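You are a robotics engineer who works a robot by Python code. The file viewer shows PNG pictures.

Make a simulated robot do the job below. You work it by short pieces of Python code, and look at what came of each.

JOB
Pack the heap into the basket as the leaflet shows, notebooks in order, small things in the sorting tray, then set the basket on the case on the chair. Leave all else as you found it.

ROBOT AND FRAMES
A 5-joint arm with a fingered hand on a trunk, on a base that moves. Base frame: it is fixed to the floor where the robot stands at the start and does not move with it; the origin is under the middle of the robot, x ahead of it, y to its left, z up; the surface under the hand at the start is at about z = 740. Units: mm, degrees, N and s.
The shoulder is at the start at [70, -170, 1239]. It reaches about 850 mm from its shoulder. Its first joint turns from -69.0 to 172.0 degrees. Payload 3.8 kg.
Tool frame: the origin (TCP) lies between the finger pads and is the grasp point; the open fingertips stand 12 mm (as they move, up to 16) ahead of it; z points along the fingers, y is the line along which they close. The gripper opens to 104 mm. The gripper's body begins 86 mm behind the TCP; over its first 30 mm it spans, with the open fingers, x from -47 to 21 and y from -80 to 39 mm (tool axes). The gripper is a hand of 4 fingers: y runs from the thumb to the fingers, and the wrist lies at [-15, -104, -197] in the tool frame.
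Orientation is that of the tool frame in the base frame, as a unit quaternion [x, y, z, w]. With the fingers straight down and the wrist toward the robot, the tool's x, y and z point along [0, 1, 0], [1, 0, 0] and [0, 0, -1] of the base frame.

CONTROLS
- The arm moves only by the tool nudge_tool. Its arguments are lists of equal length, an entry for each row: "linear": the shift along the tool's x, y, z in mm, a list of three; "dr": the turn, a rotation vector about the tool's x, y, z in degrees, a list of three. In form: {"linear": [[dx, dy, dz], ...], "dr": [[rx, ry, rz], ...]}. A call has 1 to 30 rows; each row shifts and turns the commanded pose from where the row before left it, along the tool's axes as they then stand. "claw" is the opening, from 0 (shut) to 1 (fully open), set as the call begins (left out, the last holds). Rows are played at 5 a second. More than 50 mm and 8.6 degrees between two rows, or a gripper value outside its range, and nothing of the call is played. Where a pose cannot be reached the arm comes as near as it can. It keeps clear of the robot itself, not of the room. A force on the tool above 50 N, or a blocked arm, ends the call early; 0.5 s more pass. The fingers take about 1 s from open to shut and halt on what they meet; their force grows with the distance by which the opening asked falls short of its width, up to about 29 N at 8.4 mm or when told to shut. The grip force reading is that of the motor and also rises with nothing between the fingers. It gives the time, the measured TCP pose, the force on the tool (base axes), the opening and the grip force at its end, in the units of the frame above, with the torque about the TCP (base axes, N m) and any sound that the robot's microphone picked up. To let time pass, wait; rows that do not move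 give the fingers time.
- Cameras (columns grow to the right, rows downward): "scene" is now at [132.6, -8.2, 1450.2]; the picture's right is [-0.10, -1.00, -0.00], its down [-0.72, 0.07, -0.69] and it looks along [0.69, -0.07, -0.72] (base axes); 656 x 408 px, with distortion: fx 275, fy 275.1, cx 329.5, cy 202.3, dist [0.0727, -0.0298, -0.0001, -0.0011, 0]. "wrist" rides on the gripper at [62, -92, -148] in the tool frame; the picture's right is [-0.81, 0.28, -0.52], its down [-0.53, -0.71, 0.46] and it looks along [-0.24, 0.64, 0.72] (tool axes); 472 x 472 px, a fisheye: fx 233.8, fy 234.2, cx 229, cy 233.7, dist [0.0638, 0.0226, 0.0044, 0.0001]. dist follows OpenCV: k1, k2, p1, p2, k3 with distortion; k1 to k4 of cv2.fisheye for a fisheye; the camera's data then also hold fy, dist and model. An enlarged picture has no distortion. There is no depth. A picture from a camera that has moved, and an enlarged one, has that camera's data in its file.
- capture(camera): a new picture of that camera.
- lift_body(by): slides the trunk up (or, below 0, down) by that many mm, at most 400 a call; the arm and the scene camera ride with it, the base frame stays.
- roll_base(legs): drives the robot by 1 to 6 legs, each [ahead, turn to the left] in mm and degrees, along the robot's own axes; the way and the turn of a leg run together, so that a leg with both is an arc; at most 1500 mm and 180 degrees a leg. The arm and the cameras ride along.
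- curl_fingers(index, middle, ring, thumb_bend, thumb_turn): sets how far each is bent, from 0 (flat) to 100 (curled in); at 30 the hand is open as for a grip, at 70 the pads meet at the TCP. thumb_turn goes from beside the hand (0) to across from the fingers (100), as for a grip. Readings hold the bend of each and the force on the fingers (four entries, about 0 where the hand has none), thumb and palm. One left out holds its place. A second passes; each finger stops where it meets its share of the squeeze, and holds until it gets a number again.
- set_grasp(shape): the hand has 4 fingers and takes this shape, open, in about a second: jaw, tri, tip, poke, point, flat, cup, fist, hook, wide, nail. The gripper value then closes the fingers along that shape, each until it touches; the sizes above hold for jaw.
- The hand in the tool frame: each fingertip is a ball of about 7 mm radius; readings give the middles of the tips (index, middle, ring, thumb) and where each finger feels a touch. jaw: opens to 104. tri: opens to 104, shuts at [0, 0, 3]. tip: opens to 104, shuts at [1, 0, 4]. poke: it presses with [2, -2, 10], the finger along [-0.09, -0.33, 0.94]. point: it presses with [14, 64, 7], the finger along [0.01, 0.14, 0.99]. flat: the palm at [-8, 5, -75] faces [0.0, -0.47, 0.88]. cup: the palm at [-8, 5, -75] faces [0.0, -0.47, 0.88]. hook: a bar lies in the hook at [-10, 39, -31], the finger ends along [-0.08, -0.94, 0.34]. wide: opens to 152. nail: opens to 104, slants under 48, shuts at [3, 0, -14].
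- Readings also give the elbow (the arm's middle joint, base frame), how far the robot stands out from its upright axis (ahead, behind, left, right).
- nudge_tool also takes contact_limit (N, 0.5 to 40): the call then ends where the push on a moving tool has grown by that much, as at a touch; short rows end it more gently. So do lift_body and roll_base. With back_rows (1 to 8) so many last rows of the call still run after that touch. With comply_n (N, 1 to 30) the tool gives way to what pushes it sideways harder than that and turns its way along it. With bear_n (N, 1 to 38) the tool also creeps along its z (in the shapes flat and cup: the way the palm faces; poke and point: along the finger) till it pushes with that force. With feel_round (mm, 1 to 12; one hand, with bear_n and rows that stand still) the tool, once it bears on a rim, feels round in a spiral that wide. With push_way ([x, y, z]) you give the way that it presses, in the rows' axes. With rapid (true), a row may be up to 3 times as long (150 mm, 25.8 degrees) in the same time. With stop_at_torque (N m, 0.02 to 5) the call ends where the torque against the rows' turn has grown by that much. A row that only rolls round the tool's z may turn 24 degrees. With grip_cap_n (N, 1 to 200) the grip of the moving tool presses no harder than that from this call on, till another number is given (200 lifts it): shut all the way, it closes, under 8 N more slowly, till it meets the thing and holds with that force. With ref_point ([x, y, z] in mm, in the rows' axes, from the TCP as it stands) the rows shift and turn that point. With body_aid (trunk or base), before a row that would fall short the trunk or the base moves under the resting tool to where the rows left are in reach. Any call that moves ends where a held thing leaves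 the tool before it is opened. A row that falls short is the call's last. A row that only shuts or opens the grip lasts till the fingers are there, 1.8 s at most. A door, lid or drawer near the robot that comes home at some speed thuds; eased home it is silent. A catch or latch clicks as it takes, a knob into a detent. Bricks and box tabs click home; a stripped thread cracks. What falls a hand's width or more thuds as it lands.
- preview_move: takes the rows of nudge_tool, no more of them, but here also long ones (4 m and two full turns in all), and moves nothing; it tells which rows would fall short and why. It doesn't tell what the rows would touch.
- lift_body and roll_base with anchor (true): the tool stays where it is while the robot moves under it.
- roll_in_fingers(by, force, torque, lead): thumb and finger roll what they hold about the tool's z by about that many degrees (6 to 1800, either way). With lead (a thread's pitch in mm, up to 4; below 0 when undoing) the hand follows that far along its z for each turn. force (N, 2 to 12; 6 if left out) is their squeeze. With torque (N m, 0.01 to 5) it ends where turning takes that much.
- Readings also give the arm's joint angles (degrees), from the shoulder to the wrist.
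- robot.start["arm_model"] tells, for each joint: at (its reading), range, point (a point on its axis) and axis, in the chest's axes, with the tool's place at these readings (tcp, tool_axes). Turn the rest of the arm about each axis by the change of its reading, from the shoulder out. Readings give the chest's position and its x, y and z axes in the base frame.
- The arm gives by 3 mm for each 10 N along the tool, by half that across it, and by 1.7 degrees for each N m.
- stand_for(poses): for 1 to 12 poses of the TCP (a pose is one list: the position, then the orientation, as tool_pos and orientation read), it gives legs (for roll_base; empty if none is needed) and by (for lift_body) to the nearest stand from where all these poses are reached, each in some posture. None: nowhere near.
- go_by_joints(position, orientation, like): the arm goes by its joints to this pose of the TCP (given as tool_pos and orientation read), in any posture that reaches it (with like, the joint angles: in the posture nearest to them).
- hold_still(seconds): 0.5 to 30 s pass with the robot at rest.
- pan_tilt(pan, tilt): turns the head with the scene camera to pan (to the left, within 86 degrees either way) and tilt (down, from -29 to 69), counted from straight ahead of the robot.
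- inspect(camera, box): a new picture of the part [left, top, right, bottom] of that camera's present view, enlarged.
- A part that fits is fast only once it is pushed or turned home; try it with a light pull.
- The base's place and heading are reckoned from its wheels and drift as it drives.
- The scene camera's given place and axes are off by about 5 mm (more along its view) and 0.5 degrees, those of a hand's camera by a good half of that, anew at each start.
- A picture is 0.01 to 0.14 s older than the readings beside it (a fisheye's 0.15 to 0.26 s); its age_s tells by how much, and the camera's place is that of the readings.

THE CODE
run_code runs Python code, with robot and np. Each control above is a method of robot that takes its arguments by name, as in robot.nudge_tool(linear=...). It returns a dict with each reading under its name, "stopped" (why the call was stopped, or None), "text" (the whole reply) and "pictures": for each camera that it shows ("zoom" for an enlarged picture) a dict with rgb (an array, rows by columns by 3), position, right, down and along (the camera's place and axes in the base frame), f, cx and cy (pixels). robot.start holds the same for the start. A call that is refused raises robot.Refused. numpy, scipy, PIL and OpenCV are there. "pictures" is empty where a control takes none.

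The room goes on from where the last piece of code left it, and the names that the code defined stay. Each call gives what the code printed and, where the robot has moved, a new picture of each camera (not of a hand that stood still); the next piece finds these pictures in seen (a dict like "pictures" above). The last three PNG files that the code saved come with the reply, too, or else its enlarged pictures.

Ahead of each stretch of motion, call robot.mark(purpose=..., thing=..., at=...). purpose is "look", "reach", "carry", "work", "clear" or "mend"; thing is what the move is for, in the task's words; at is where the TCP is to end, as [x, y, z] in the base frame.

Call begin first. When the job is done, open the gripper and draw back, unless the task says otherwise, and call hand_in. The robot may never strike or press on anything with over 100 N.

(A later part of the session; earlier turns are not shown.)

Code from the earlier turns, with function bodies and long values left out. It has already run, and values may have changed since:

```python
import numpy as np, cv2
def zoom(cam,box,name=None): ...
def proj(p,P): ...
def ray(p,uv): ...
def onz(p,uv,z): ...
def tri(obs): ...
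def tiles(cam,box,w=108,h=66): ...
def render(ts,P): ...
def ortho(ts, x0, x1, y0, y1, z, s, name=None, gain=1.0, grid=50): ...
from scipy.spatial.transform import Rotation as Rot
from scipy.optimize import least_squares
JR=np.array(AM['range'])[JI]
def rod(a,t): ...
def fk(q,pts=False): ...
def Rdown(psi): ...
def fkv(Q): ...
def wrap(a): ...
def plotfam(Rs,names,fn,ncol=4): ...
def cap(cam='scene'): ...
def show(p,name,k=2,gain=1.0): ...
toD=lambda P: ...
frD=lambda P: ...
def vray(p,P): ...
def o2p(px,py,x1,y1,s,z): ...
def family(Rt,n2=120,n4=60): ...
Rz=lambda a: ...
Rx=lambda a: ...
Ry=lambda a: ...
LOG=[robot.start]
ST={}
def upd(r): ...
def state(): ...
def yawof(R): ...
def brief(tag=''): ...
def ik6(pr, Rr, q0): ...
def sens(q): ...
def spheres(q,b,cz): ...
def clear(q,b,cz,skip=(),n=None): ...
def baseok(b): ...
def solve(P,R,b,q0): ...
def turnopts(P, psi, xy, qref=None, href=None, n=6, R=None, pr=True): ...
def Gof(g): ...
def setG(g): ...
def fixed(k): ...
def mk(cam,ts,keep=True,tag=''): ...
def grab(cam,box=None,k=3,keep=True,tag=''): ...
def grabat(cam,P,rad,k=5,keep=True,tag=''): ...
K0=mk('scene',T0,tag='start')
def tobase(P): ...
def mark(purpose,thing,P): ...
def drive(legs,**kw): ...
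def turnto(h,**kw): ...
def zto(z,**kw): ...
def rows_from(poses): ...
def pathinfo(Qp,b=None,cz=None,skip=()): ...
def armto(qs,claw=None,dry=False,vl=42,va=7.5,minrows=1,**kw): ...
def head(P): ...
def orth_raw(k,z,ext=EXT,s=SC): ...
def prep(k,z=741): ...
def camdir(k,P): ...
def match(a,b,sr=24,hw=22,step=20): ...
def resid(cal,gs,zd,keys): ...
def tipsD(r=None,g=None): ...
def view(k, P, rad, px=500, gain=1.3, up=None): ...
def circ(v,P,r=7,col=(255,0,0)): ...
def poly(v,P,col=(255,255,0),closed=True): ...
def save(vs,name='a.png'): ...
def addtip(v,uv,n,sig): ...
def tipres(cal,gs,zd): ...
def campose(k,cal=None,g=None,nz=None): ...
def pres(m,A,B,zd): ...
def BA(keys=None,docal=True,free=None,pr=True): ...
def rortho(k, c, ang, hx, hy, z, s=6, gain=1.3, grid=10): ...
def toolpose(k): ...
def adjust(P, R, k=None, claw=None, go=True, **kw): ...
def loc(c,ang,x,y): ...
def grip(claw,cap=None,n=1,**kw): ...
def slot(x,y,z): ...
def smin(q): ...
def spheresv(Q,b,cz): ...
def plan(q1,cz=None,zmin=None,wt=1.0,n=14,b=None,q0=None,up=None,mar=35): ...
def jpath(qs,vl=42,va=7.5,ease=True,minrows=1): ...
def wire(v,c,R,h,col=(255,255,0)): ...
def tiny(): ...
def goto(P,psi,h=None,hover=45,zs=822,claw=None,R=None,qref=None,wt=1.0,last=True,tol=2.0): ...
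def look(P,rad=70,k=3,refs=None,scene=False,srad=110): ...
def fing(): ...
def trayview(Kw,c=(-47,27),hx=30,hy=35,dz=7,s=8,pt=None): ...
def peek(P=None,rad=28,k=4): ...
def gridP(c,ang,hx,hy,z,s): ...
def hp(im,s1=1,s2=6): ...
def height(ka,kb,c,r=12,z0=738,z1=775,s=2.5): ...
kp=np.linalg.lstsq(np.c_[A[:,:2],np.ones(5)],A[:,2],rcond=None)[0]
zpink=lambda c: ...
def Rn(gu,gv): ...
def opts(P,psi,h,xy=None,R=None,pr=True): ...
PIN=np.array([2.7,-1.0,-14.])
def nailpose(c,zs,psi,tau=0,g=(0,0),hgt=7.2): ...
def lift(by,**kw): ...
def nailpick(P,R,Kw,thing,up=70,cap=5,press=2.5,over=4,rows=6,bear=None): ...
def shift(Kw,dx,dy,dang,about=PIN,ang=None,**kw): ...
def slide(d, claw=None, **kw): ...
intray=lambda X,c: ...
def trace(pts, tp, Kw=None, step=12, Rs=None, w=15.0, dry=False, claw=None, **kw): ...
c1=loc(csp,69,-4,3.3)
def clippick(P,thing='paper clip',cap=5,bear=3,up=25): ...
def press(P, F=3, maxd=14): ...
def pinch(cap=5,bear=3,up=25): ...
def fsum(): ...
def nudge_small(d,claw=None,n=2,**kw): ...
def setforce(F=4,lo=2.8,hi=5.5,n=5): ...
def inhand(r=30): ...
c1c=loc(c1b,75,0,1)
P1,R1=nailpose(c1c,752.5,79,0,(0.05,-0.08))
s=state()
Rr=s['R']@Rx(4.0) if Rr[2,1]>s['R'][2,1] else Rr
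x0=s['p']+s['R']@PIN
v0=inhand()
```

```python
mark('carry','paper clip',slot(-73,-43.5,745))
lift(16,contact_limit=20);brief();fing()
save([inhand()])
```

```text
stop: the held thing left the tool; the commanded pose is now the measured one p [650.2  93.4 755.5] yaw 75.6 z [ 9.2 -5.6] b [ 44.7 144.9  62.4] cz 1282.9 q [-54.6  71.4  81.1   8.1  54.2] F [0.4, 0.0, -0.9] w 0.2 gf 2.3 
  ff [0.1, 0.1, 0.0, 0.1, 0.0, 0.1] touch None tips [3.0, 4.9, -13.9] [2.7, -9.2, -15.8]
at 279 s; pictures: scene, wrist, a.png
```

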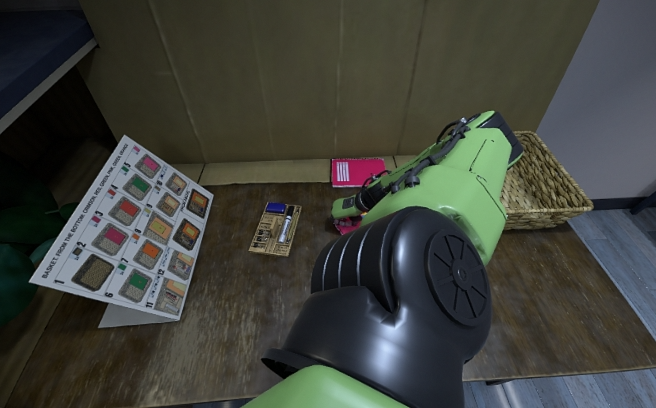

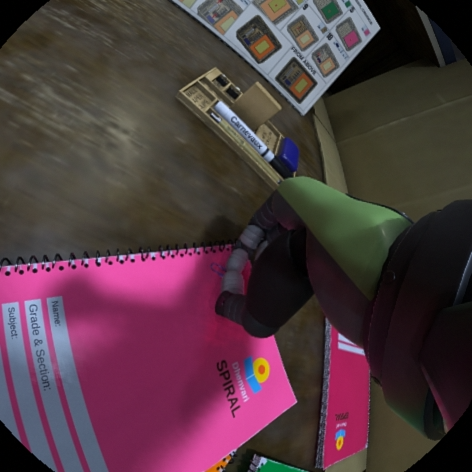

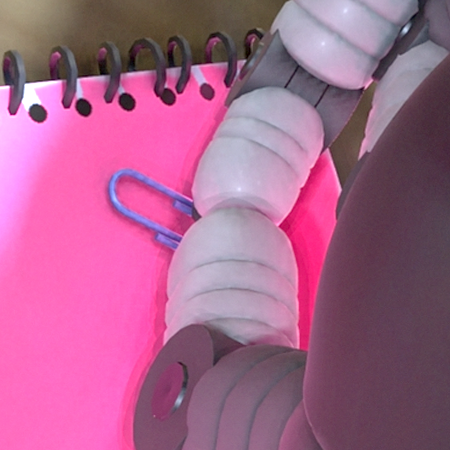

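```python
mark('mend','paper clip',[648,95,765])
s=state();P1,R1=nailpose(loc(c1c,79,0,8),772,79,4,(0.05,-0.08))
adjust(P1,R1,None,claw=0.15,minrows=3);zto(P1[2]);brief()
Kw=look(P1+[0,30,0],110,3)
k=peek(np.r_[c1,760],45,4);k['i']=Kw['i']
save([rortho(kk,[660,100],28,40,40,759.5,6,1.3,5) for kk in (k,K0)],'a.png')
```

```text
adjust [-8.4  1.6 10.1] rot [-0.2  2.8  3.1] dq [-2.6  3.   0.2  3.7  1.8] dz 6.3 e 0.00
rows 3 z 756..762 tilt max 11 clear (17, 'desk', 12)
 stop: None p [641.4  96.  766.1] yaw 78.9 z [ 6.5 -5.3] b [ 44.9 144.4  62.4] cz 1286.5 q [-57.4  74.7  81.3  12.   56.4] F [-1.0, 0.0, -0.4] w 16.1 gf 0.1 
look [137, 64, 99] G [2.03, -0.94, -0.42] nz [0.7 0.1 0.3] tool [642.3  94.9 765.6] 78.9
at 281 s; pictures: scene, wrist, a.png
```

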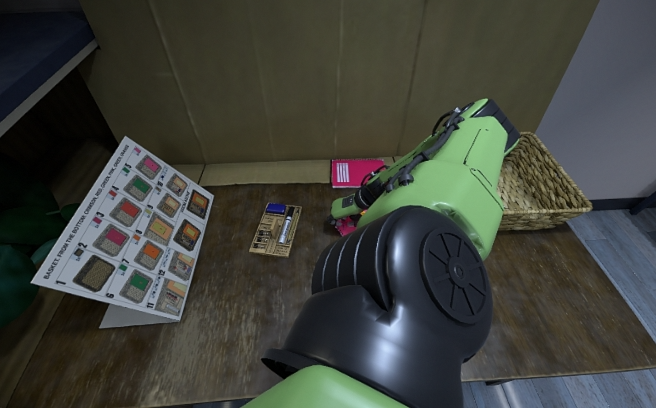

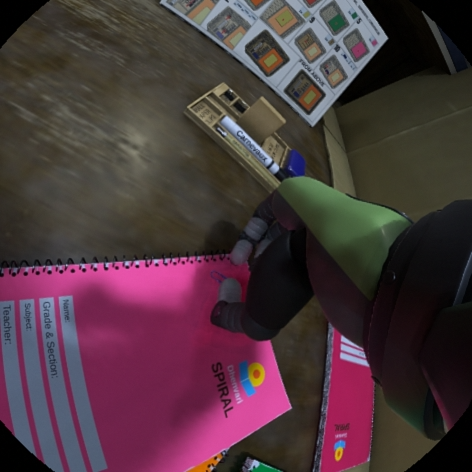

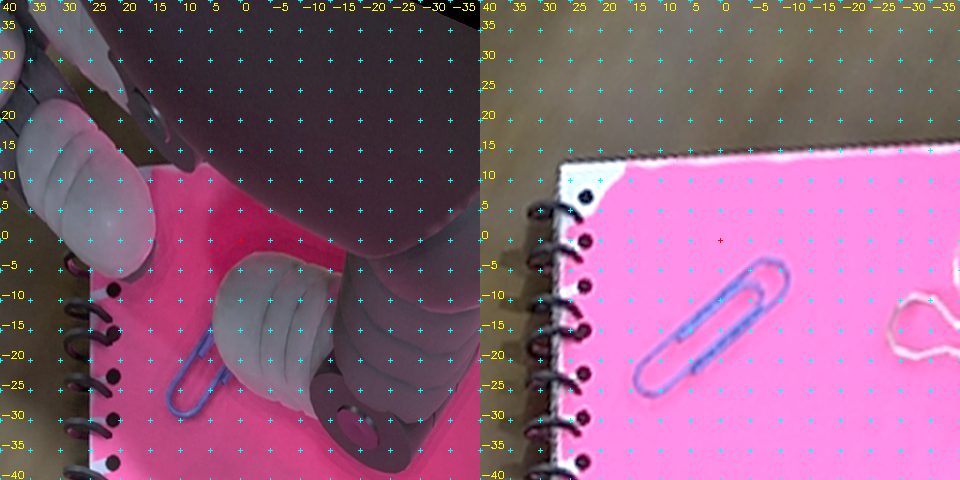

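```python
def ikw(P,R,tp,b,cz,q0,w=(60,6,40)):
    Rb=Rz(b[2]);pr=Rb.T@(np.array(P,float)-[b[0],b[1],cz]);Rr=Rb.T@R;w=np.array(w,float)
    def f(q):
        p,Rq=fk(q);return np.r_[p+Rq@tp-pr,Rot.from_matrix(Rr.T@Rq).as_rotvec()*w]
    s=least_squares(f,np.clip(q0,JR[:,0]+1.1,JR[:,1]-1.1),bounds=(JR[:,0]+1,JR[:,1]-1));return s.x,s.fun[:3],np.degrees(s.fun[3:]/w)
def trace(pts,tp,Kw=None,step=12,Rs=None,w=(15,15,15),dry=False,claw=None,astep=5,**kw):
    s=state();p0,R0=(s['p'],s['R']) if Kw is None else toolpose(Kw)
    if Kw is not None: p0=np.r_[p0[:2],s['p'][2]]
    pm,Rm=fk(s['q']);C=Rz(s['b'][2]);tp=np.array(tp,float);x0=p0+R0@tp;xm=pm+Rm@tp;w=np.broadcast_to(np.array(w,float),3)
    X=[x0];RR=[R0];Rs=[R0]*len(pts) if Rs is None else Rs;steps=np.broadcast_to(step,len(pts))
    for P,R,st in zip(pts,Rs,steps):
        P=np.array(P,float);a=X[-1];Ra=RR[-1];rv=Rot.from_matrix(R@Ra.T).as_rotvec();n=max(1,int(np.ceil(max(np.linalg.norm(P-a)/st,np.degrees(np.linalg.norm(rv))/astep))))
        for t in np.linspace(0,1,n+1)[1:]: X.append(a+(P-a)*t);RR.append(Rot.from_rotvec(rv*t).as_matrix()@Ra)
    q=s['q'];Qp=[q];worst=np.zeros(3);perr=0
    for P,R in zip(X[1:],RR[1:]):
        pr=xm+C.T@(P-x0);Rr=C.T@R@R0.T@C@Rm;qp=q
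        def f(q):
            p,R=fk(q);return np.r_[p+R@tp-pr,Rot.from_matrix(Rr.T@R).as_rotvec()*w,(q-qp)*0.003]
        q=least_squares(f,np.clip(q,JR[:,0]+1.1,JR[:,1]-1.1),bounds=(JR[:,0]+1,JR[:,1]-1)).x;r=f(q);Qp.append(q);worst=np.maximum(worst,abs(np.degrees(r[3:6]/w)));perr=max(perr,np.linalg.norm(r[:3]))
    lin,dr=rows_from([fk(q) for q in Qp]);print('trace rows',len(lin),'lean max',worst,'err %.1f'%perr,'last',np.degrees(r[3:6]/w),'q',q,'dq max %.1f'%np.abs(np.diff(Qp,axis=0)).max())
    if dry: print(robot.preview_move(linear=lin[:30],dr=dr[:30])['text'][:120]);return Qp
    if claw is not None: kw['claw']=float(claw)
    for i in range(0,len(lin),30):
        r=upd(robot.nudge_tool(linear=lin[i:i+30],dr=dr[i:i+30],**kw))
        if r['stopped']: break
    return r
ca=loc([660,100],28,-22.3,6);cb=loc([660,100],28,1.4,-5);g=(0.05,-0.08)
b=state()['b']
for tau in (-12,-6,0,6):
    Pa,Ra=nailpose(ca,752,92,tau,g);q,cz,e=solve(Pa,Ra,b,state()['q'])
    Pb,Rb=nailpose(cb,754.5,119.5,tau,g);q2,ep,er=ikw(Pb+Rb@PIN,Rb,PIN,b,cz,q);print(tau,q,round(cz),round(e,1),'->',q2,ep,er,round(solve(Pb,Rb,b,q)[1]))
```

```text
-12 [-65.   88.1  70.3  41.8  67. ] 1211 0.0 -> [-65.   89.8  69.   43.5  34.8] [ 0.1 -0.1 -0.1] [ -0.6 -20.3   0.3] 1133
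-6 [-63.7  85.5  73.7  34.   61.4] 1228 0.0 -> [-61.9  84.7  72.   36.6  26.6] [-0.1  0.1  0.1] [  0.2 -21.8   0.3] 1164
0 [-62.   82.3  76.8  26.7  55.1] 1242 0.0 -> [-57.7  78.1  73.2  32.5  16.8] [-0.1  0.1  0.1] [  0.2 -23.7   0.4] 1189
6 [-59.7  78.4  79.3  20.   48.2] 1255 0.0 -> [-53.5  71.9  72.7  30.7   7.7] [-0.1  0.1  0.1] [  0.2 -24.6   0.4] 1207
at 281 s; pictures: none, as the robot has not moved
```

```python
Pa,Ra=nailpose(ca,752.5,91,-7,g)
mark('work','paper clip',Pa)
adjust(Pa,Ra,Kw);zto(Pa[2]+0.5);brief();fing()
setforce(2.5,1.9,4);fing()
grip(0.036,2.5,n=7);grip(0,2.5,n=3);brief();fing()
save([inhand()])
```

```text
adjust [ -3.5   0.3 -20.4] rot [ 0.5 11.5 11.1] dq [-6.3 10.7 -7.7 22.3  6.2] dz 37.9 e 0.00
rows 4 z 766..804 tilt max 8 clear (27, 'desk', 12)
 stop: None p [638.8  94.7 746.2] yaw 91.0 z [-3.9 -4.5] b [ 46.2 145.1  62.4] cz 1228.8 q [-63.6  85.3  73.5  34.3  62.5] F [-0.7, 0.5, -0.5] w 16.1 gf 0.2 
  ff [0.2, 0.0, 0.0, 0.1, 0.0, 0.1] touch None tips [2.7, 14.5, -13.3] [3.8, -15.5, -14.6]
   f [0.2, 0.0, 0.0, 0.1, 0.0, 0.1] z 746.2
   f [0.1, 0.0, 0.0, 0.0, 0.1, 0.0] z 747.0
   f [0.1, 0.0, 0.0, 0.0, 0.0, 0.0] z 746.0
   f [2.7, 0.0, 0.0, 0.1, 0.0, 0.0] z 744.7
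  ff [2.7, 0.0, 0.0, 0.1, 0.0, 0.0] touch [[5.4, 17.5, -7.2], None, None, None] tips [2.7, 14.5, -13.3] [3.8, -15.5, -14.6]
 stop: None p [639.3  95.5 744.3] yaw 90.3 z [-3.4 -4.5] b [ 46.5 145.2  62.4] cz 1228.7 q [-63.4  84.8  74.   33.2  62.2] F [-0.1, 1.1, 0.9] w 0.2 gf 2.3 
  ff [0.1, 0.0, 0.0, 0.1, 0.1, 0.0] touch None tips [4.4, 4.9, -13.2] [2.8, -7.4, -14.8]
at 290 s; pictures: scene, wrist, a.png
```

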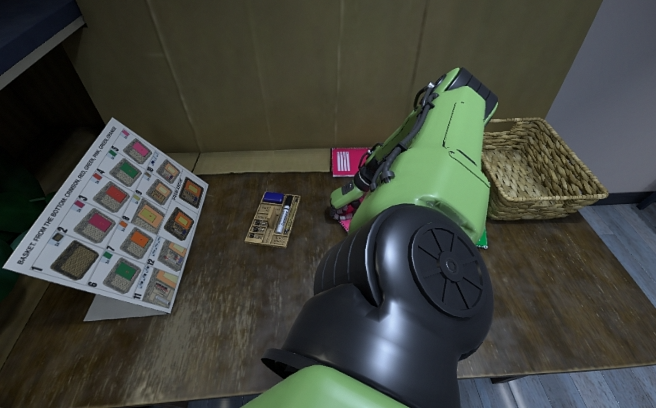

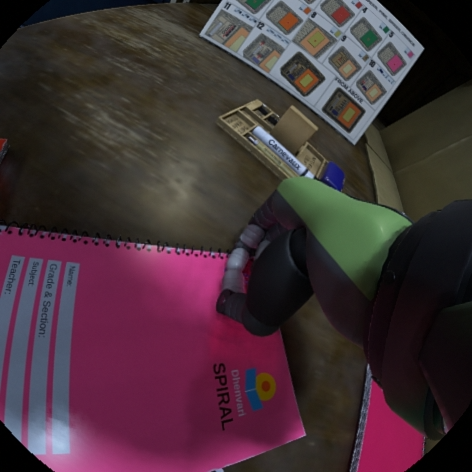

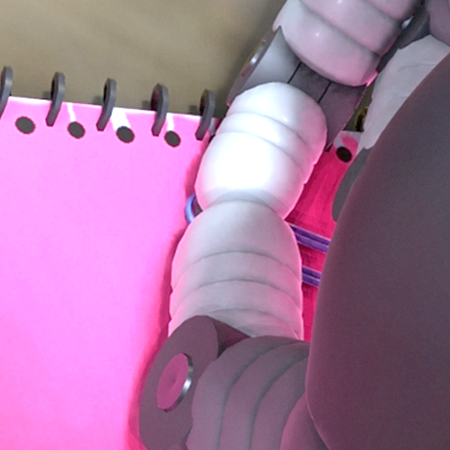

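```python
setforce(2.5,1.7,4);brief();fing()
k=grabat('wrist',[630,40,755],110,3,keep=False)
for c in [(697,33),(575,-45),(535,22),(600,92)]: print(c,height(K0,k,c),round(zpink(c),1))
save([inhand(),rortho(k,[640,60],28,75,75,756,3,1.3,10),rortho(K0,[640,60],28,75,75,756,3,1.3,10)])
```

```text
f [0.1, 0.0, 0.0, 0.1, 0.1, 0.0] z 744.3
   f [3.3, 0.1, 0.0, 0.1, 0.1, 0.0] z 744.1
 stop: None p [638.8  96.4 744.1] yaw 90.3 z [-3.  -4.5] b [ 45.9 145.1  62.4] cz 1228.8 q [-63.3  84.7  74.2  32.7  61.9] F [-0.4, 0.3, 1.9] w 0.2 gf 2.2 
  ff [3.3, 0.1, 0.0, 0.1, 0.1, 0.0] touch [[3.9, 2.1, -10.8], None, None, None] tips [4.1, 5.1, -15.2] [2.8, -7.4, -14.8]
(697, 33) (745.2, -0.01) 764.8
(575, -45) (763.0, 0.79) 760.6
(535, 22) (755.1, 0.63) 754.0
(600, 92) (760.0, 0.13) 754.6
at 291 s; pictures: scene, wrist, a.png
```

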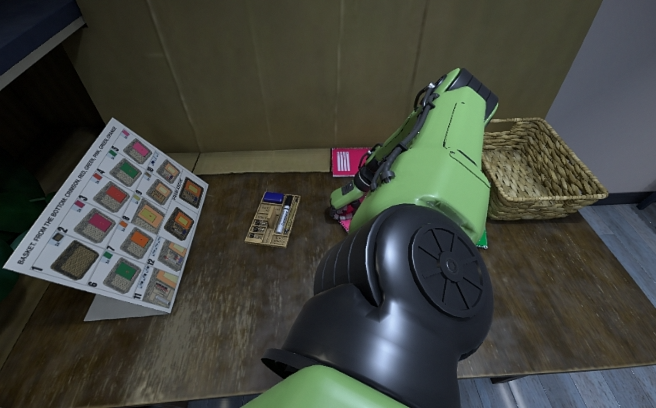

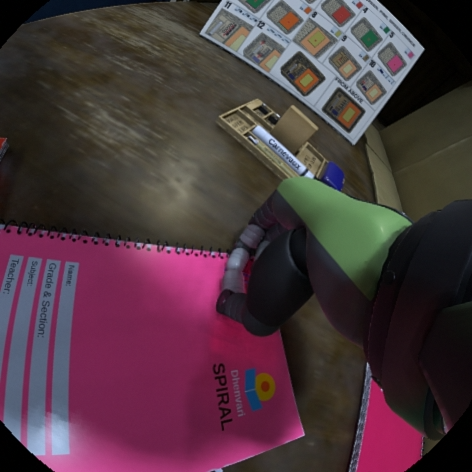

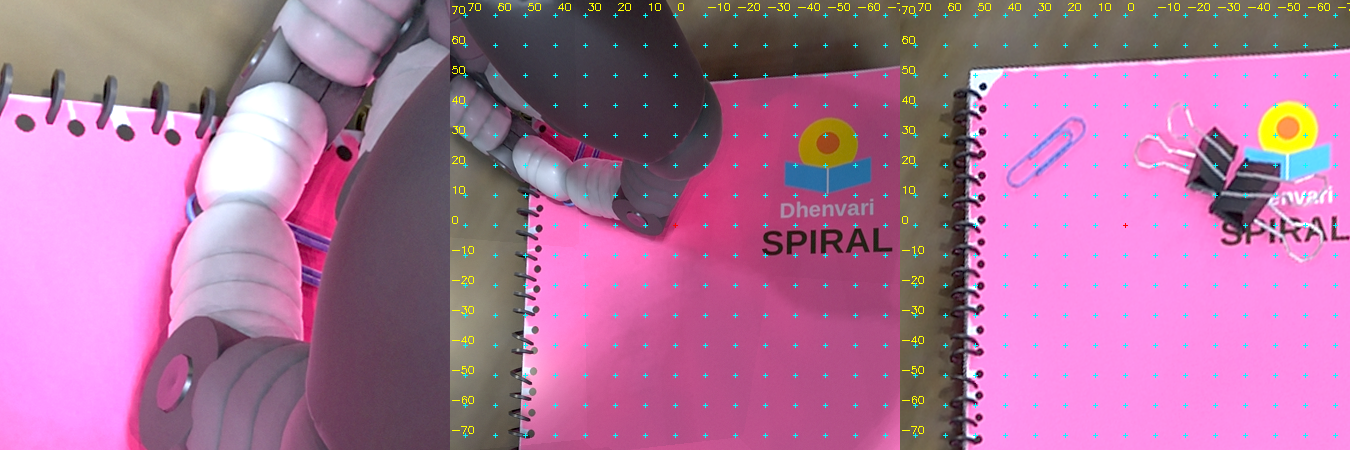

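```python
nudge_small([0,0,2],n=1);grip(0.115,n=3);v0=inhand()
nudge_small([0,0,-2.8]);setforce(3,2.2,4.5);fing()
grip(0.036,2.5,n=6);grip(0,2.5,n=3);brief();fing()
save([v0,inhand()])
```

```text
f [2.2, 0.1, 0.0, 0.0, 1.9, 0.0] z 744.3
  ff [2.2, 0.1, 0.0, 0.0, 1.9, 0.0] touch [[3.9, 17.9, -8.2], None, None, [-0.1, -11.2, -6.8]] tips [2.5, 11.2, -13.7] [1.9, -13.2, -15.1]
 stop: None p [639.5  95.  743.7] yaw 90.3 z [-2.9 -4.8] b [ 46.4 145.2  62.4] cz 1228.7 q [-63.4  84.8  74.2  32.5  61.9] F [-0.1, 0.4, 1.0] w 6.9 gf 2.5 
  ff [0.8, 0.0, 0.0, 0.0, 0.6, 0.0] touch [[5.4, 4.5, -8.8], None, None, [-1.1, -12.0, -8.3]] tips [4.3, 8.9, -16.2] [2.6, -10.5, -15.8]
at 302 s; pictures: scene, wrist, a.png
```

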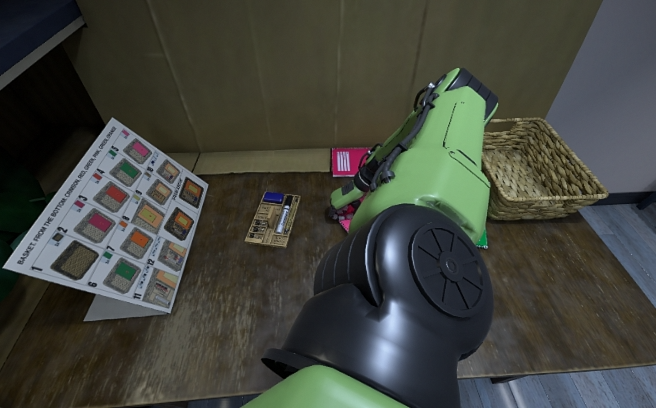

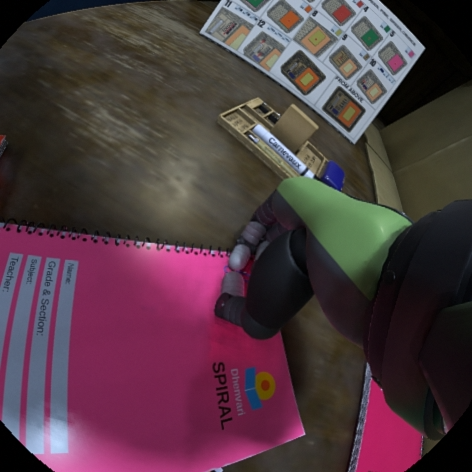

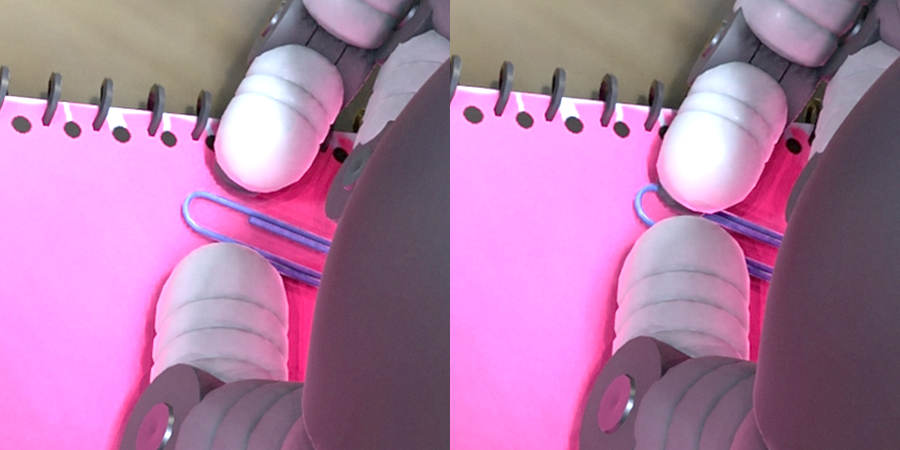

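```python
nudge_small([0,0,-0.9]);fing()
s=state();x0=s['p']+s['R']@PIN;d=Rz(28)@[6,-8,0];print(x0)
trace([x0+d+[0,0,0.9]],PIN,step=3,w=(60,6,40));brief();fing()
save([inhand()])
```

```text
ff [2.9, 0.0, 0.0, 0.0, 1.5, 0.0] touch [[-0.3, 27.2, -16.7], None, None, [0.1, -12.1, -9.2]] tips [4.3, 8.3, -15.3] [2.6, -10.5, -15.8]
[637.6  95.4 757.4]
trace rows 4 lean max [0.  1.5 0. ] err 0.0 last [ 0.  -1.5  0. ] q [-62.8  84.4  72.8  32.8  60.9] dq max 0.3
 stop: stopped in row 4: the held thing left the tool; the commanded pose is now the measured one p [647.2  91.9 743.3] yaw 90.2 z [-1.6 -4.6] b [ 45.2 144.7  62.4] cz 1230.1 q [-62.8  84.3  73.2  32.5  60.8] F [0.2, 0.4, 2.7] w 6.9 gf 2.1 
  ff [2.0, 0.0, 0.0, 0.1, 0.3, 0.0] touch [[5.1, 8.2, -9.2], None, None, None] tips [4.3, 8.3, -15.3] [2.6, -10.5, -15.8]
at 307 s; pictures: scene, wrist, a.png
```

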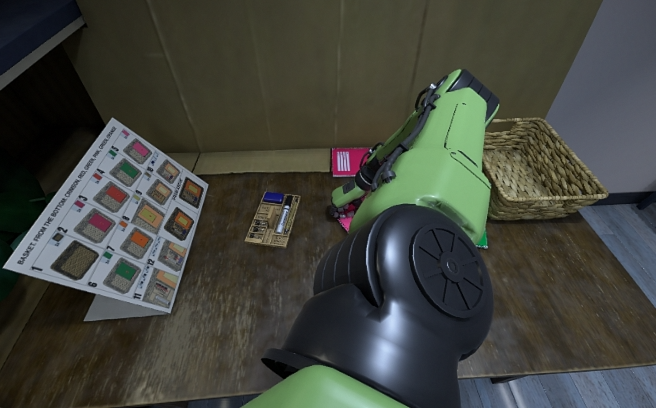

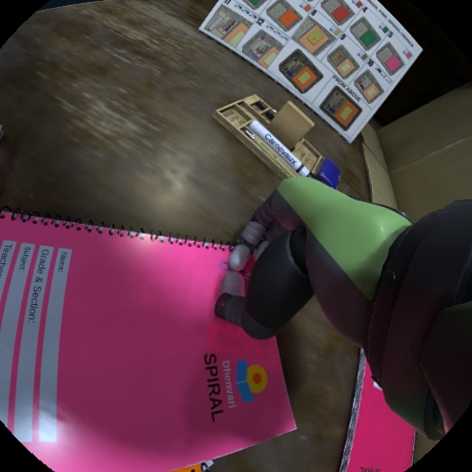

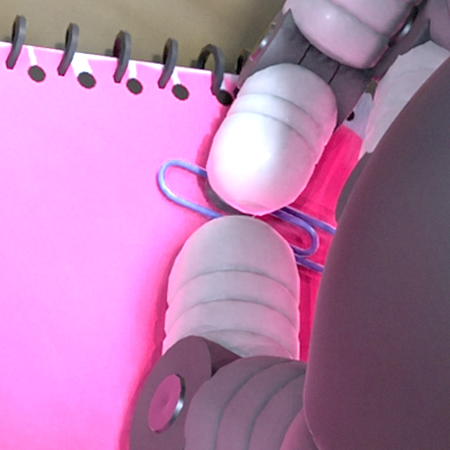

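```python
g=(0.054,-0.102);zp2=lambda c:751.2+g[0]*(c[0]-640)+g[1]*(c[1]-95)
ca=np.array([641.,93.]);Pa,Ra=nailpose(ca,zp2(ca),106,5,g)
mark('mend','paper clip',Pa)
nudge_small([0,0,4],n=1)
lift(8)
adjust(Pa,Ra,None,claw=0.15,minrows=3);zto(Pa[2]+26);brief()
Kw=look(Pa+[0,30,0],110,3)
k=peek(np.r_[ca,752],45,4);k['i']=Kw['i']
def tortho(k,c,ang,hx,hy,zf,s=6,gain=1.3,grid=5,dz=0.5):
    P=gridP(c,ang,hx,hy,0,s);P[...,2]=zf(np.moveaxis(P,-1,0))+dz
    im=(255*np.clip(render(fixed(k),P)/255.*gain,0,1)**0.7).astype(np.uint8).copy()
    for x in np.arange(-(hx//grid)*grid,hx+1,grid):
        cv2.putText(im,'%d'%x,(1,int((hx-x)*s)-2),0,0.35,(255,255,0),1)
        for y in np.arange(-(hy//grid)*grid,hy+1,grid): cv2.drawMarker(im,(int(round((hy-y)*s)),int(round((hx-x)*s))),(255,0,0) if x==0 and y==0 else (0,255,255),cv2.MARKER_CROSS,5,1)
    for y in np.arange(-(hy//grid)*grid,hy+1,grid): cv2.putText(im,'%d'%y,(int((hy-y)*s)+2,10),0,0.35,(255,255,0),1)
    return im
save([tortho(k,[660,100],29,40,40,zp2),tortho(K0,[660,100],29,40,40,lambda c:kp[0]*c[0]+kp[1]*c[1]+kp[2])])
```

```text
adjust [-2.9  3.  -9.2] rot [-0.6 -9.2 15.9] dq [ -1.4   0.9   3.7  -3.9 -17.8] dz -8.9 e 0.00
rows 4 z 745..754 tilt max 9 clear (4, 'desk', 12)
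 stop: None p [643.2  95.  770.4] yaw 105.9 z [ 7.7 -4.4] b [ 44.6 144.1  62.4] cz 1261.8 q [-64.6  85.8  76.1  30.6  43.8] F [0.5, 0.6, 0.1] w 15.6 gf 0.1 
look [51, 5, 29] G [2.01, -0.97, -0.42] nz [-0.1 -0.5  0.9] tool [642.9  94.  771.7] 105.9
at 311 s; pictures: scene, wrist, a.png
```

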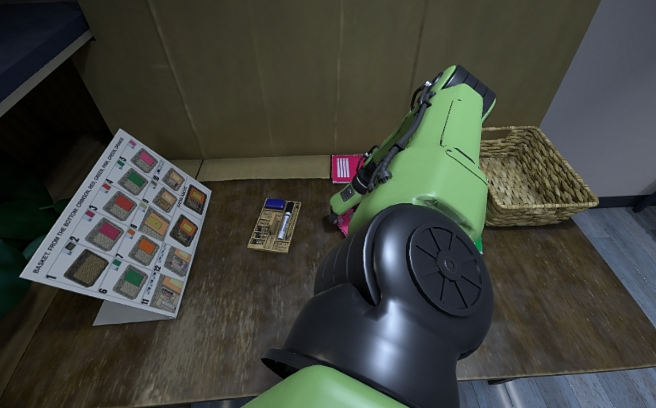

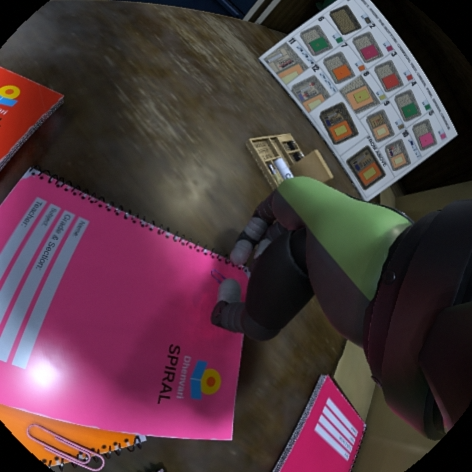

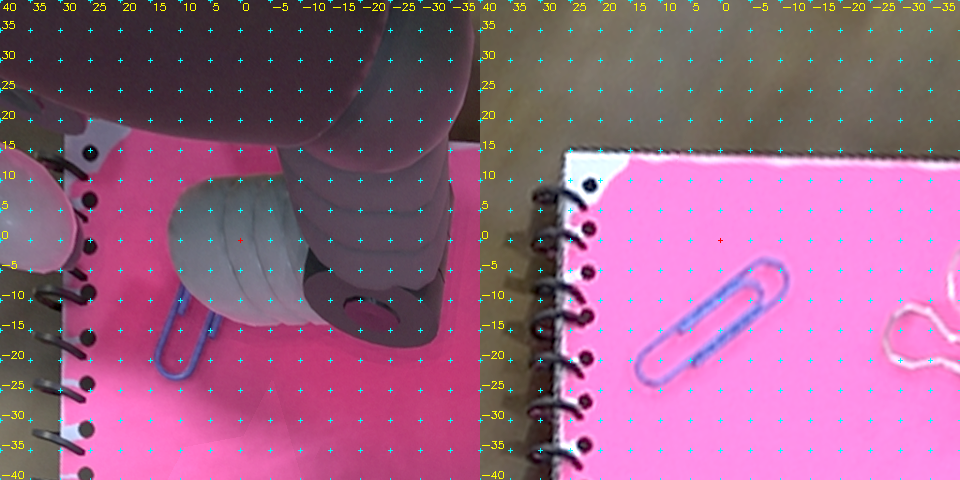

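```python
zp1=lambda c:kp[0]*c[0]+kp[1]*c[1]+kp[2]
k=peek(np.r_[ca,752],70,3);k['i']=Kw['i']
save([tortho(k,[660,100],29,40,45,zp1),tortho(K0,[660,100],29,40,45,zp1)])
print([(r['finger forces'],r['force']) for r in LOG[-16:-4]])
```

```text
[([0.1, 0.0, 0.0, 0.0, 0.0, 0.0], [-0.6, 0.0, -0.4]), ([2.7, 0.0, 0.0, 0.1, 0.0, 0.0], [-0.2, 0.9, 3.2]), ([0.0, 0.0, 0.0, 0.0, 1.2, 0.1], [-0.5, 0.1, 1.5]), ([0.1, 0.0, 0.0, 0.1, 0.1, 0.0], [-0.1, 1.1, 0.9]), ([3.3, 0.1, 0.0, 0.1, 0.1, 0.0], [-0.4, 0.3, 1.9]), ([0.1, 0.0, 0.0, 0.0, 0.1, 0.0], [0.2, 0.6, -0.1]), ([0.0, 0.0, 0.1, 0.0, 0.0, 0.0], [-0.3, 0.1, -0.1]), ([2.2, 0.1, 0.0, 0.0, 1.9, 0.0], [0.1, -1.3, 4.7]), ([2.0, 0.0, 0.1, 0.0, 1.0, 0.0], [-0.4, 1.3, 3.0]), ([0.8, 0.0, 0.0, 0.0, 0.6, 0.0], [-0.1, 0.4, 1.0]), ([2.9, 0.0, 0.0, 0.0, 1.5, 0.0], [-0.1, 0.0, 3.6]), ([2.0, 0.0, 0.0, 0.1, 0.3, 0.0], [0.2, 0.4, 2.7])]
at 311 s; pictures: a.png
```

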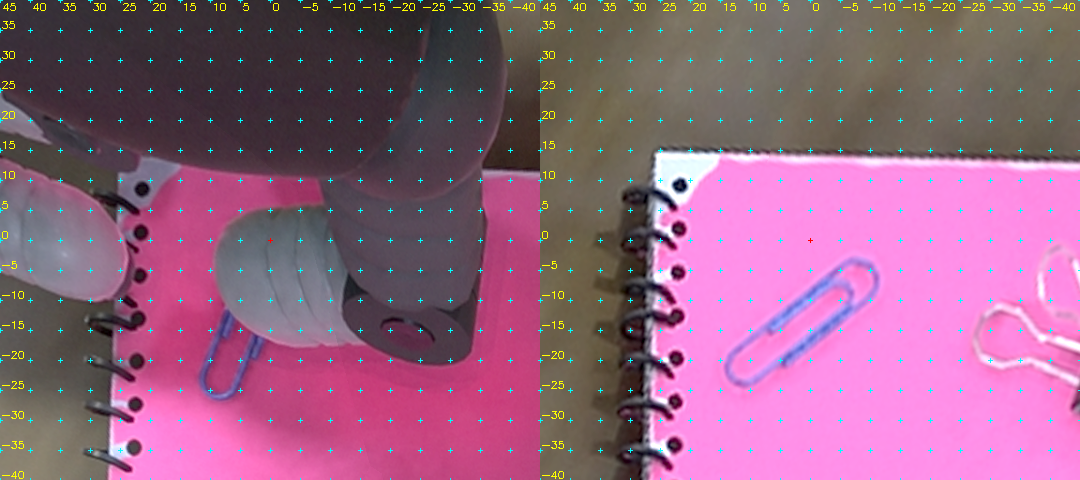

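```python
ca=loc([660,100],29,-17.3,2.3);Pa,Ra=nailpose(ca,zp2(ca),107,5,g)
mark('work','paper clip',Pa)
adjust(Pa,Ra,Kw,claw=0.118,minrows=3);zto(Pa[2]+0.3);brief();fing()
setforce(2.4,1.6,3.6);fing();v0=inhand()
grip(0.036,2.5,n=6);grip(0,2.5,n=3);brief();fing()
save([v0,inhand()])
```

```text
adjust [  4.7   1.1 -26. ] rot [-0.  -0.2  1.1] dq [-0.1  0.7 -0.8  1.1 -0.3] dz 3.3 e 0.00
rows 3 z 771..775 tilt max 9 clear (30, 'desk', 12)
 stop: None p [647.7  95.3 745.6] yaw 106.9 z [ 7.8 -4.1] b [ 45.7 145.   62.4] cz 1232.6 q [-64.6  86.6  75.2  32.   43.7] F [-0.5, -0.3, 1.2] w 12.1 gf 0.1 
  ff [1.4, 0.1, 0.0, 0.0, 0.0, 0.1] touch [[6.7, 8.1, -6.5], None, None, None] tips [2.6, 12.2, -13.6] [2.2, -13.8, -15.3]
   f [1.4, 0.1, 0.0, 0.0, 0.0, 0.1] z 745.6
   f [2.9, 0.0, 0.0, 0.1, 0.7, 0.0] z 743.8
  ff [2.9, 0.0, 0.0, 0.1, 0.7, 0.0] touch [[6.1, 15.1, -8.6], None, None, [8.6, -8.6, -7.7]] tips [2.6, 12.2, -13.6] [2.2, -13.8, -15.3]
 stop: None p [648.2  95.4 743.8] yaw 106.7 z [ 8.2 -4.2] b [ 45.5 144.4  62.4] cz 1232.5 q [-64.5  86.4  75.5  31.4  43.3] F [0.0, 0.9, 0.1] w 10.4 gf 2.7 
  ff [1.0, 0.1, 0.0, 0.0, 0.0, 0.0] touch [[5.8, 14.4, -7.4], None, None, None] tips [3.1, 11.2, -15.1] [3.0, -11.6, -15.6]
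at 322 s; pictures: scene, wrist, a.png
```

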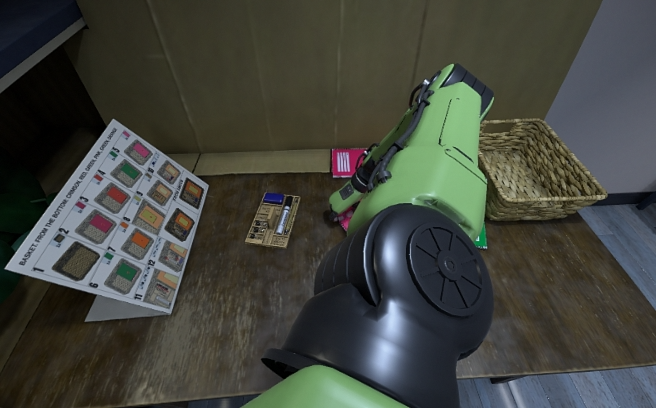

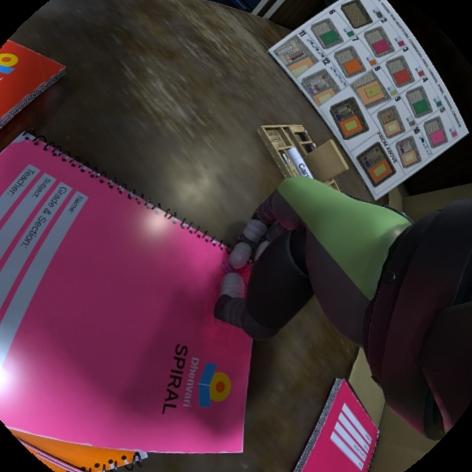

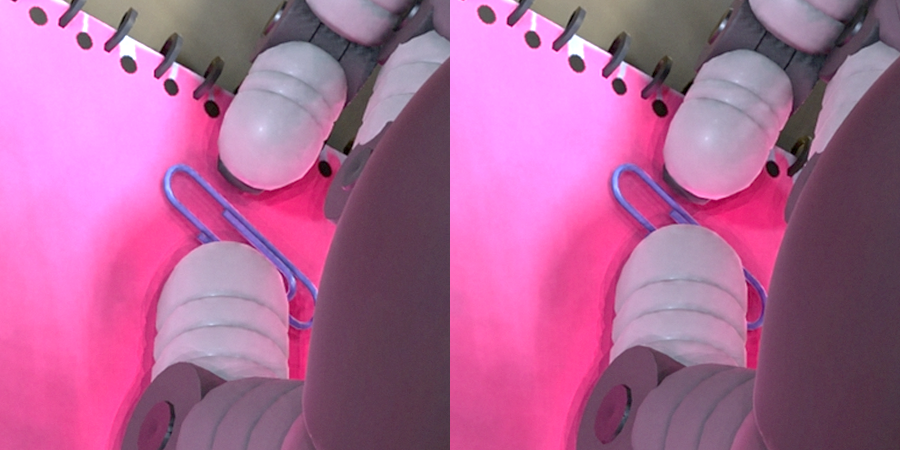

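```python
mark('mend','paper clip',[648,95,790])
grip(0.16,n=1);lift(45)
upd(robot.set_grasp(shape='tip'));grip(0.0,3,n=8);brief();fing()
Kw=look(Pa+[0,30,0],110,3)
k=peek(np.r_[ca,765],55,4);k['i']=Kw['i'];pt,Rt=toolpose(k)
save([tortho(k,[660,100],29,40,45,zp1),view(k,pt,35,480,2)])
```

```text
stop: None p [647.7  98.  789. ] yaw 106.7 z [ 8.2 -4.2] b [ 46.3 145.1  62.4] cz 1278.1 q [-64.6  86.4  75.7  31.2  43.3] F [0.0, 0.0, 0.1] w 0.1 gf 3.0 
  ff [0.0, 0.1, 0.0, 0.0, 0.0, 0.1] touch None tips [1.6, 2.8, 4.2] [-0.1, -7.1, 3.0]
look [62, 5, 33] G [2.0, -0.93, -0.42] nz [0.  0.2 0.6] tool [646.9  95.9 790. ] 106.8
at 331 s; pictures: scene, wrist, a.png
```

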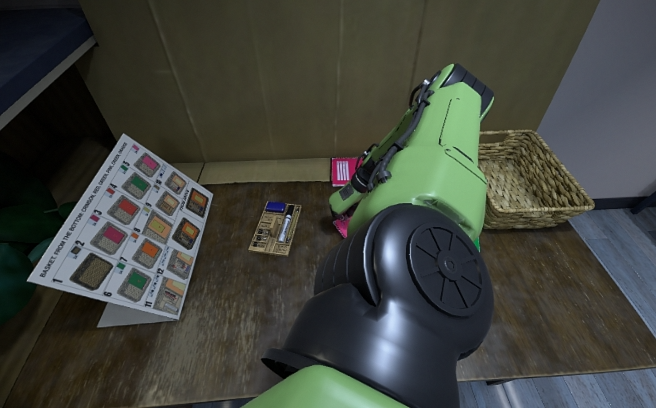

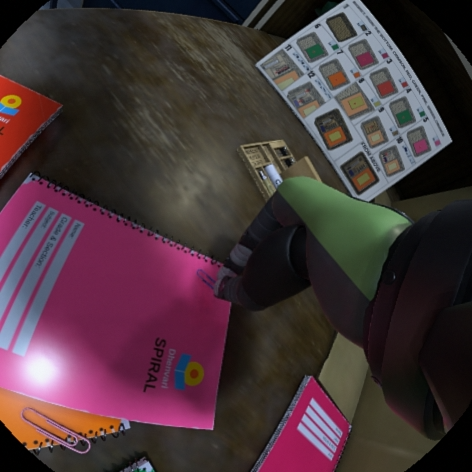

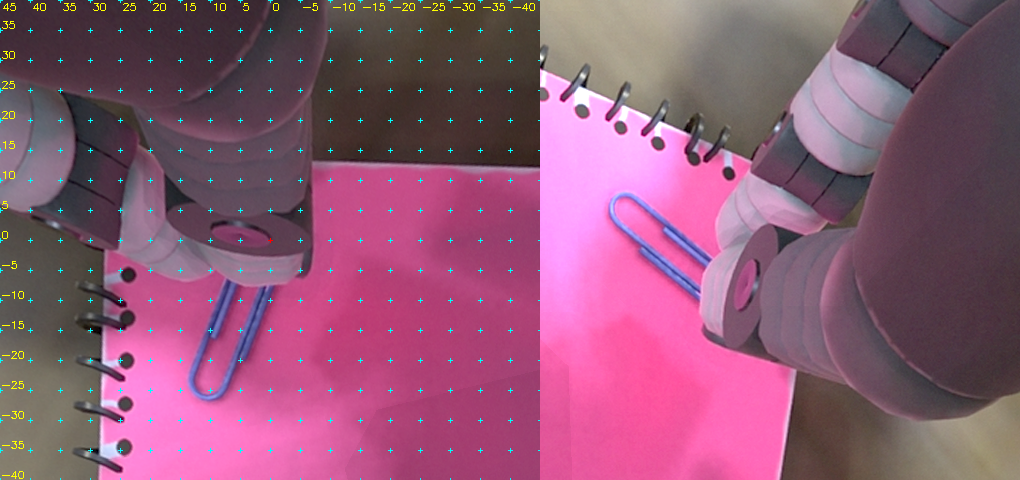

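```python
GR=np.array([0.8,-2.1,3.6]);SLP=GR.copy()
ca=loc([660,100],29,-17.1,7.1);Ra=Rn(*g)@Rdown(100)@Ry(3);Pa=np.r_[ca,zp2(ca)+8]-Ra@GR
mark('work','paper clip',Pa)
adjust(Pa,Ra,Kw);zto(Pa[2]+1);brief();fing()
setforce(2.5,1.8,3.8);fing()
def inhand(r=30,c=(3,0,-9)):
    k=grabat('wrist',state()['p']+state()['R']@np.array(c,float),r*.75,5,keep=False);pt,Rt=toolpose(k);return view(k,pt+Rt@np.array(c,float),r,450,2.0)
v0=inhand(30,(3,0,10))
s=state();x0=s['p']+s['R']@GR
trace([x0+Rz(29)@[10,-2,0.2]],GR,Rs=[Rz(10)@s['R']],step=3,w=(60,6,40));brief();fing()
save([v0,inhand(30,(3,0,10))])
```

```text
adjust [ -4.8   4.7 -27.2] rot [-1.5  7.3 -7.7] dq [-1.   2.4 -1.2  3.  12.4] dz 8.9 e 0.00
rows 3 z 790..799 tilt max 9 clear (49, 'desk', 12)
 stop: None p [642.7 101.9 763.4] yaw 100.1 z [ 0.1 -6.4] b [ 45.3 144.6  62.4] cz 1242.8 q [-65.6  89.1  74.3  34.7  55.8] F [0.3, 0.2, -0.3] w 0.1 gf 2.8 
  ff [0.0, 0.0, 0.1, 0.1, 0.0, 0.0] touch None tips [1.6, 2.8, 4.2] [-0.1, -7.1, 3.0]
   f [0.0, 0.0, 0.1, 0.1, 0.0, 0.0] z 763.4
   f [0.0, 0.0, 0.1, 0.1, 0.0, 0.0] z 762.0
   f [0.1, 0.0, 0.0, 0.0, 0.0, 0.0] z 762.0
   f [0.0, 0.0, 0.0, 0.0, 0.0, 0.1] z 762.1
   f [8.3, 0.1, 0.0, 0.0, 7.5, 0.1] z 761.6
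   f [0.0, 0.0, 0.0, 0.1, 0.0, 0.0]
  ff [0.0, 0.0, 0.0, 0.1, 0.0, 0.0] touch None tips [1.6, 2.8, 4.2] [-0.1, -7.1, 3.0]
trace rows 4 lean max [0.7 6.5 0.2] err 0.2 last [-0.3 -6.5  0.2] q [-65.   88.7  74.5  34.4  43.4] dq max 3.5
 stop: None p [652.3 103.8 763.3] yaw 109.9 z [ 7.5 -3.7] b [ 45.  144.6  62.4] cz 1244.0 q [-64.9  88.6  74.5  34.5  43.2] F [0.0, 0.2, 1.9] w 0.1 gf 2.8 
  ff [0.1, 0.1, 0.0, 0.1, 0.0, 0.0] touch None tips [1.6, 2.8, 4.2] [-0.1, -7.1, 3.0]
at 337 s; pictures: scene, wrist, a.png
```

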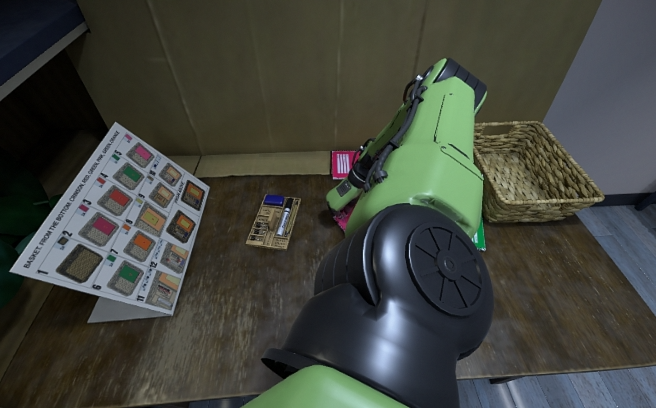

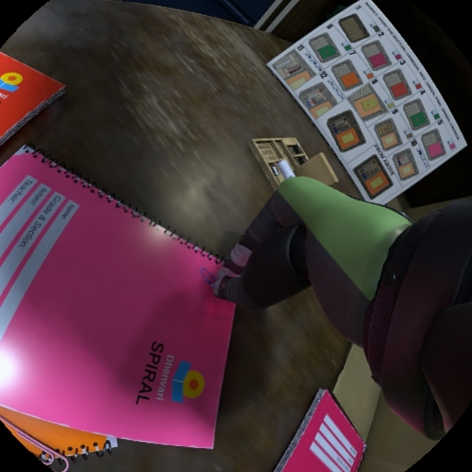

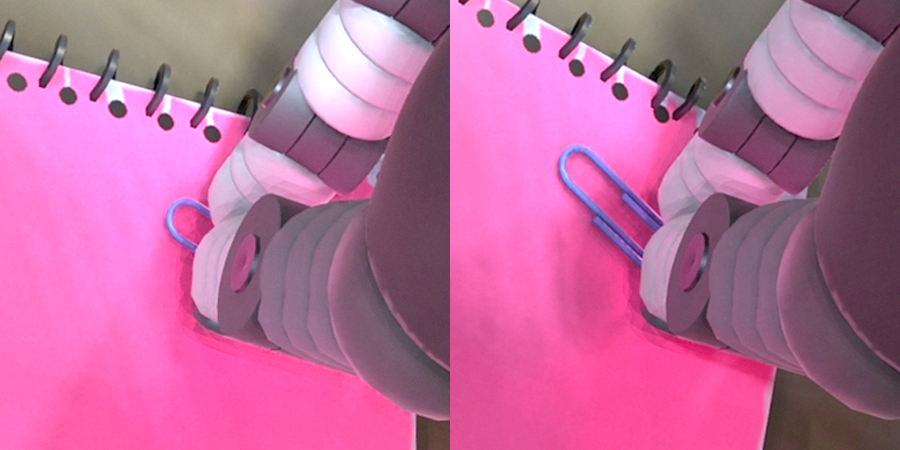

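```python
def vcost(q):
    # degrees of lean per mm of vertical shift at a fixed trunk
    p0,R0=fk(q);J=np.zeros((6,5))
    for i in range(5):
        d=np.zeros(5);d[i]=.01;p,R=fk(q+d);J[:3,i]=(p-p0)/.01;J[3:,i]=np.degrees(Rot.from_matrix(R0.T@R).as_rotvec())/.01
    n=np.linalg.svd(J)[0][:,-1];return abs(n[2])/np.linalg.norm(n[3:]),n[3:]/np.linalg.norm(n[3:])
print('now',vcost(state()['q']),'pen',vcost(np.array([33.6,31.3,32.9,-43.5,46.5])),'slot',vcost(np.array([-53,135,67,80,45.])))
for y in (110,-70):
    Ra=Rn(*g)@Rdown(y);Pa=np.r_[ca,zp2(ca)+12]
    for h in range(25,90,6):
        for o in opts(Pa,y,h,R=Ra,pr=False)[:1]: print(y,h,np.round(o['q']),round(o['cz']),round(o['mg']),'vcost %.3f'%vcost(o['q'])[0],vcost(o['q'])[1],o['cl'][0])
```

```text
now (np.float64(0.35473335025293246), array([ 0.5, -0.8,  0.4])) pen (np.float64(0.0655192090805147), array([-0.5, -0.7,  0.5])) slot (np.float64(0.05955032430131681), array([ 1. , -0.2, -0. ]))
110 31 [-46. 136.  88.  48.  69.] 1005 11 vcost 0.101 [ 0.8 -0.5  0.2] 174
110 37 [-55. 127.  87.  40.  62.] 1096 11 vcost 0.190 [ 0.9 -0.5  0.2] 174
110 43 [-60. 118.  84.  37.  58.] 1148 6 vcost 0.254 [ 0.8 -0.5  0.2] 174
110 49 [-64. 109.  81.  36.  54.] 1184 2 vcost 0.301 [ 0.8 -0.6  0.2] 174
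110 55 [-66. 101.  78.  37.  51.] 1212 0 vcost 0.328 [ 0.7 -0.7  0.3] 174
-70 55 [  -4.   37.   87. -107.  120.] 1270 8 vcost 0.068 [ 1.  -0.1  0.1] 150
-70 61 [ -5.  35.  69. -91. 126.] 1357 24 vcost 0.081 [ 1.  -0.2  0.2] 150
at 337 s; pictures: none, as the robot has not moved
```

```python
for r in LOG[-9:]: print(r['tool_pos'][2],r['chest position'][2],r['force'],r['finger forces'],r.get('touch'),r['gripper_force'])
```

```text
789.0 1278.1 [0.0, 0.0, 0.1] [0.0, 0.1, 0.0, 0.0, 0.0, 0.1] None 3.0
798.2 1276.6 [-0.4, 0.2, 0.5] [0.1, 0.1, 0.1, 0.1, 0.1, 0.0] None 2.4
763.4 1242.8 [0.3, 0.2, -0.3] [0.0, 0.0, 0.1, 0.1, 0.0, 0.0] None 2.8
762.0 1243.0 [1.5, -0.7, 2.3] [0.0, 0.0, 0.1, 0.1, 0.0, 0.0] None 2.4
762.0 1242.8 [-0.8, -0.2, 2.5] [0.1, 0.0, 0.0, 0.0, 0.0, 0.0] None 3.0
762.1 1242.8 [-0.3, 1.5, 2.3] [0.0, 0.0, 0.0, 0.0, 0.0, 0.1] None 3.1
761.6 1244.9 [2.4, 0.0, 8.8] [8.3, 0.1, 0.0, 0.0, 7.5, 0.1] [[3.4, 3.0, 8.4], None, None, [1.2, -6.5, 7.9]] 3.3
762.0 1243.8 [0.7, 0.5, 3.4] [0.0, 0.0, 0.0, 0.1, 0.0, 0.0] None 3.3
763.3 1244.0 [0.0, 0.2, 1.9] [0.1, 0.1, 0.0, 0.1, 0.0, 0.0] None 2.8
at 337 s; pictures: none, as the robot has not moved
```

```python
def Fz(n=3):
    return ST['r']['force'][2]
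def setFz(F,lo,hi,n=5):
    for i in range(n):
        f=Fz();print('   Fz',f,ST['r']['finger forces'],'z %.1f'%state()['p'][2])
        if lo<=f<=hi: return True
        nudge_small([0,0,np.clip((f-F)/3.3,-2,2)],n=3)
    print('   Fz',Fz());return lo<=Fz()<=hi
s=state();x0=s['p']+s['R']@GR
trace([x0+[0,0,2.5]+Rz(29)@[-4,0.8,0],x0+Rz(29)@[-10,1.5,-0.3]],GR,Rs=[Rz(-3)@s['R']@Ry(2),Rz(-7)@s['R']@Ry(5)],step=6,w=(60,6,40));brief()
setFz(9,7.5,12);fing();v0=inhand(30,(3,0,10))
s=state();x0=s['p']+s['R']@GR
trace([x0+Rz(29)@[10,-2,0.2]],GR,Rs=[Rz(8)@s['R']],step=3,w=(60,6,40));brief();fing()
save([v0,inhand(30,(3,0,10))])
```

```text
trace rows 3 lean max [0.7 1.  0.3] err 0.2 last [-0.7  0.   0.2] q [-65.   88.   74.3  35.   51.8] dq max 4.6
 stop: None p [642.5 101.7 763. ] yaw 102.6 z [ 2. -5.] b [ 44.7 144.8  62.4] cz 1244.3 q [-65.   88.   74.3  34.9  51.9] F [0.2, 0.3, 3.0] w 0.1 gf 2.9 
   Fz 3.0 [0.0, 0.0, 0.0, 0.0, 0.1, 0.0] z 763.0
   Fz 10.3 [8.0, 0.0, 0.0, 0.1, 8.5, 0.0] z 762.1
  ff [8.0, 0.0, 0.0, 0.1, 8.5, 0.0] touch [[2.9, 1.8, 8.1], None, None, [2.8, -7.6, 8.4]] tips [1.6, 2.8, 4.2] [-0.6, -7.7, 2.8]
trace rows 4 lean max [0.  5.9 0.1] err 0.0 last [ 0.  -5.9  0.1] q [-64.2  87.6  74.7  34.   41.3] dq max 2.7
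 stop: None p [651.4 105.6 763.5] yaw 110.1 z [ 8.5 -2.6] b [ 44.  144.2  62.4] cz 1242.5 q [-64.1  87.4  74.7  34.1  41.4] F [-0.9, -0.1, 5.7] w 0.1 gf 3.4 
  ff [0.0, 0.1, 0.1, 0.1, 0.1, 0.1] touch None tips [1.6, 2.8, 4.2] [0.3, -7.7, 3.2]
at 340 s; pictures: scene, wrist, a.png
```

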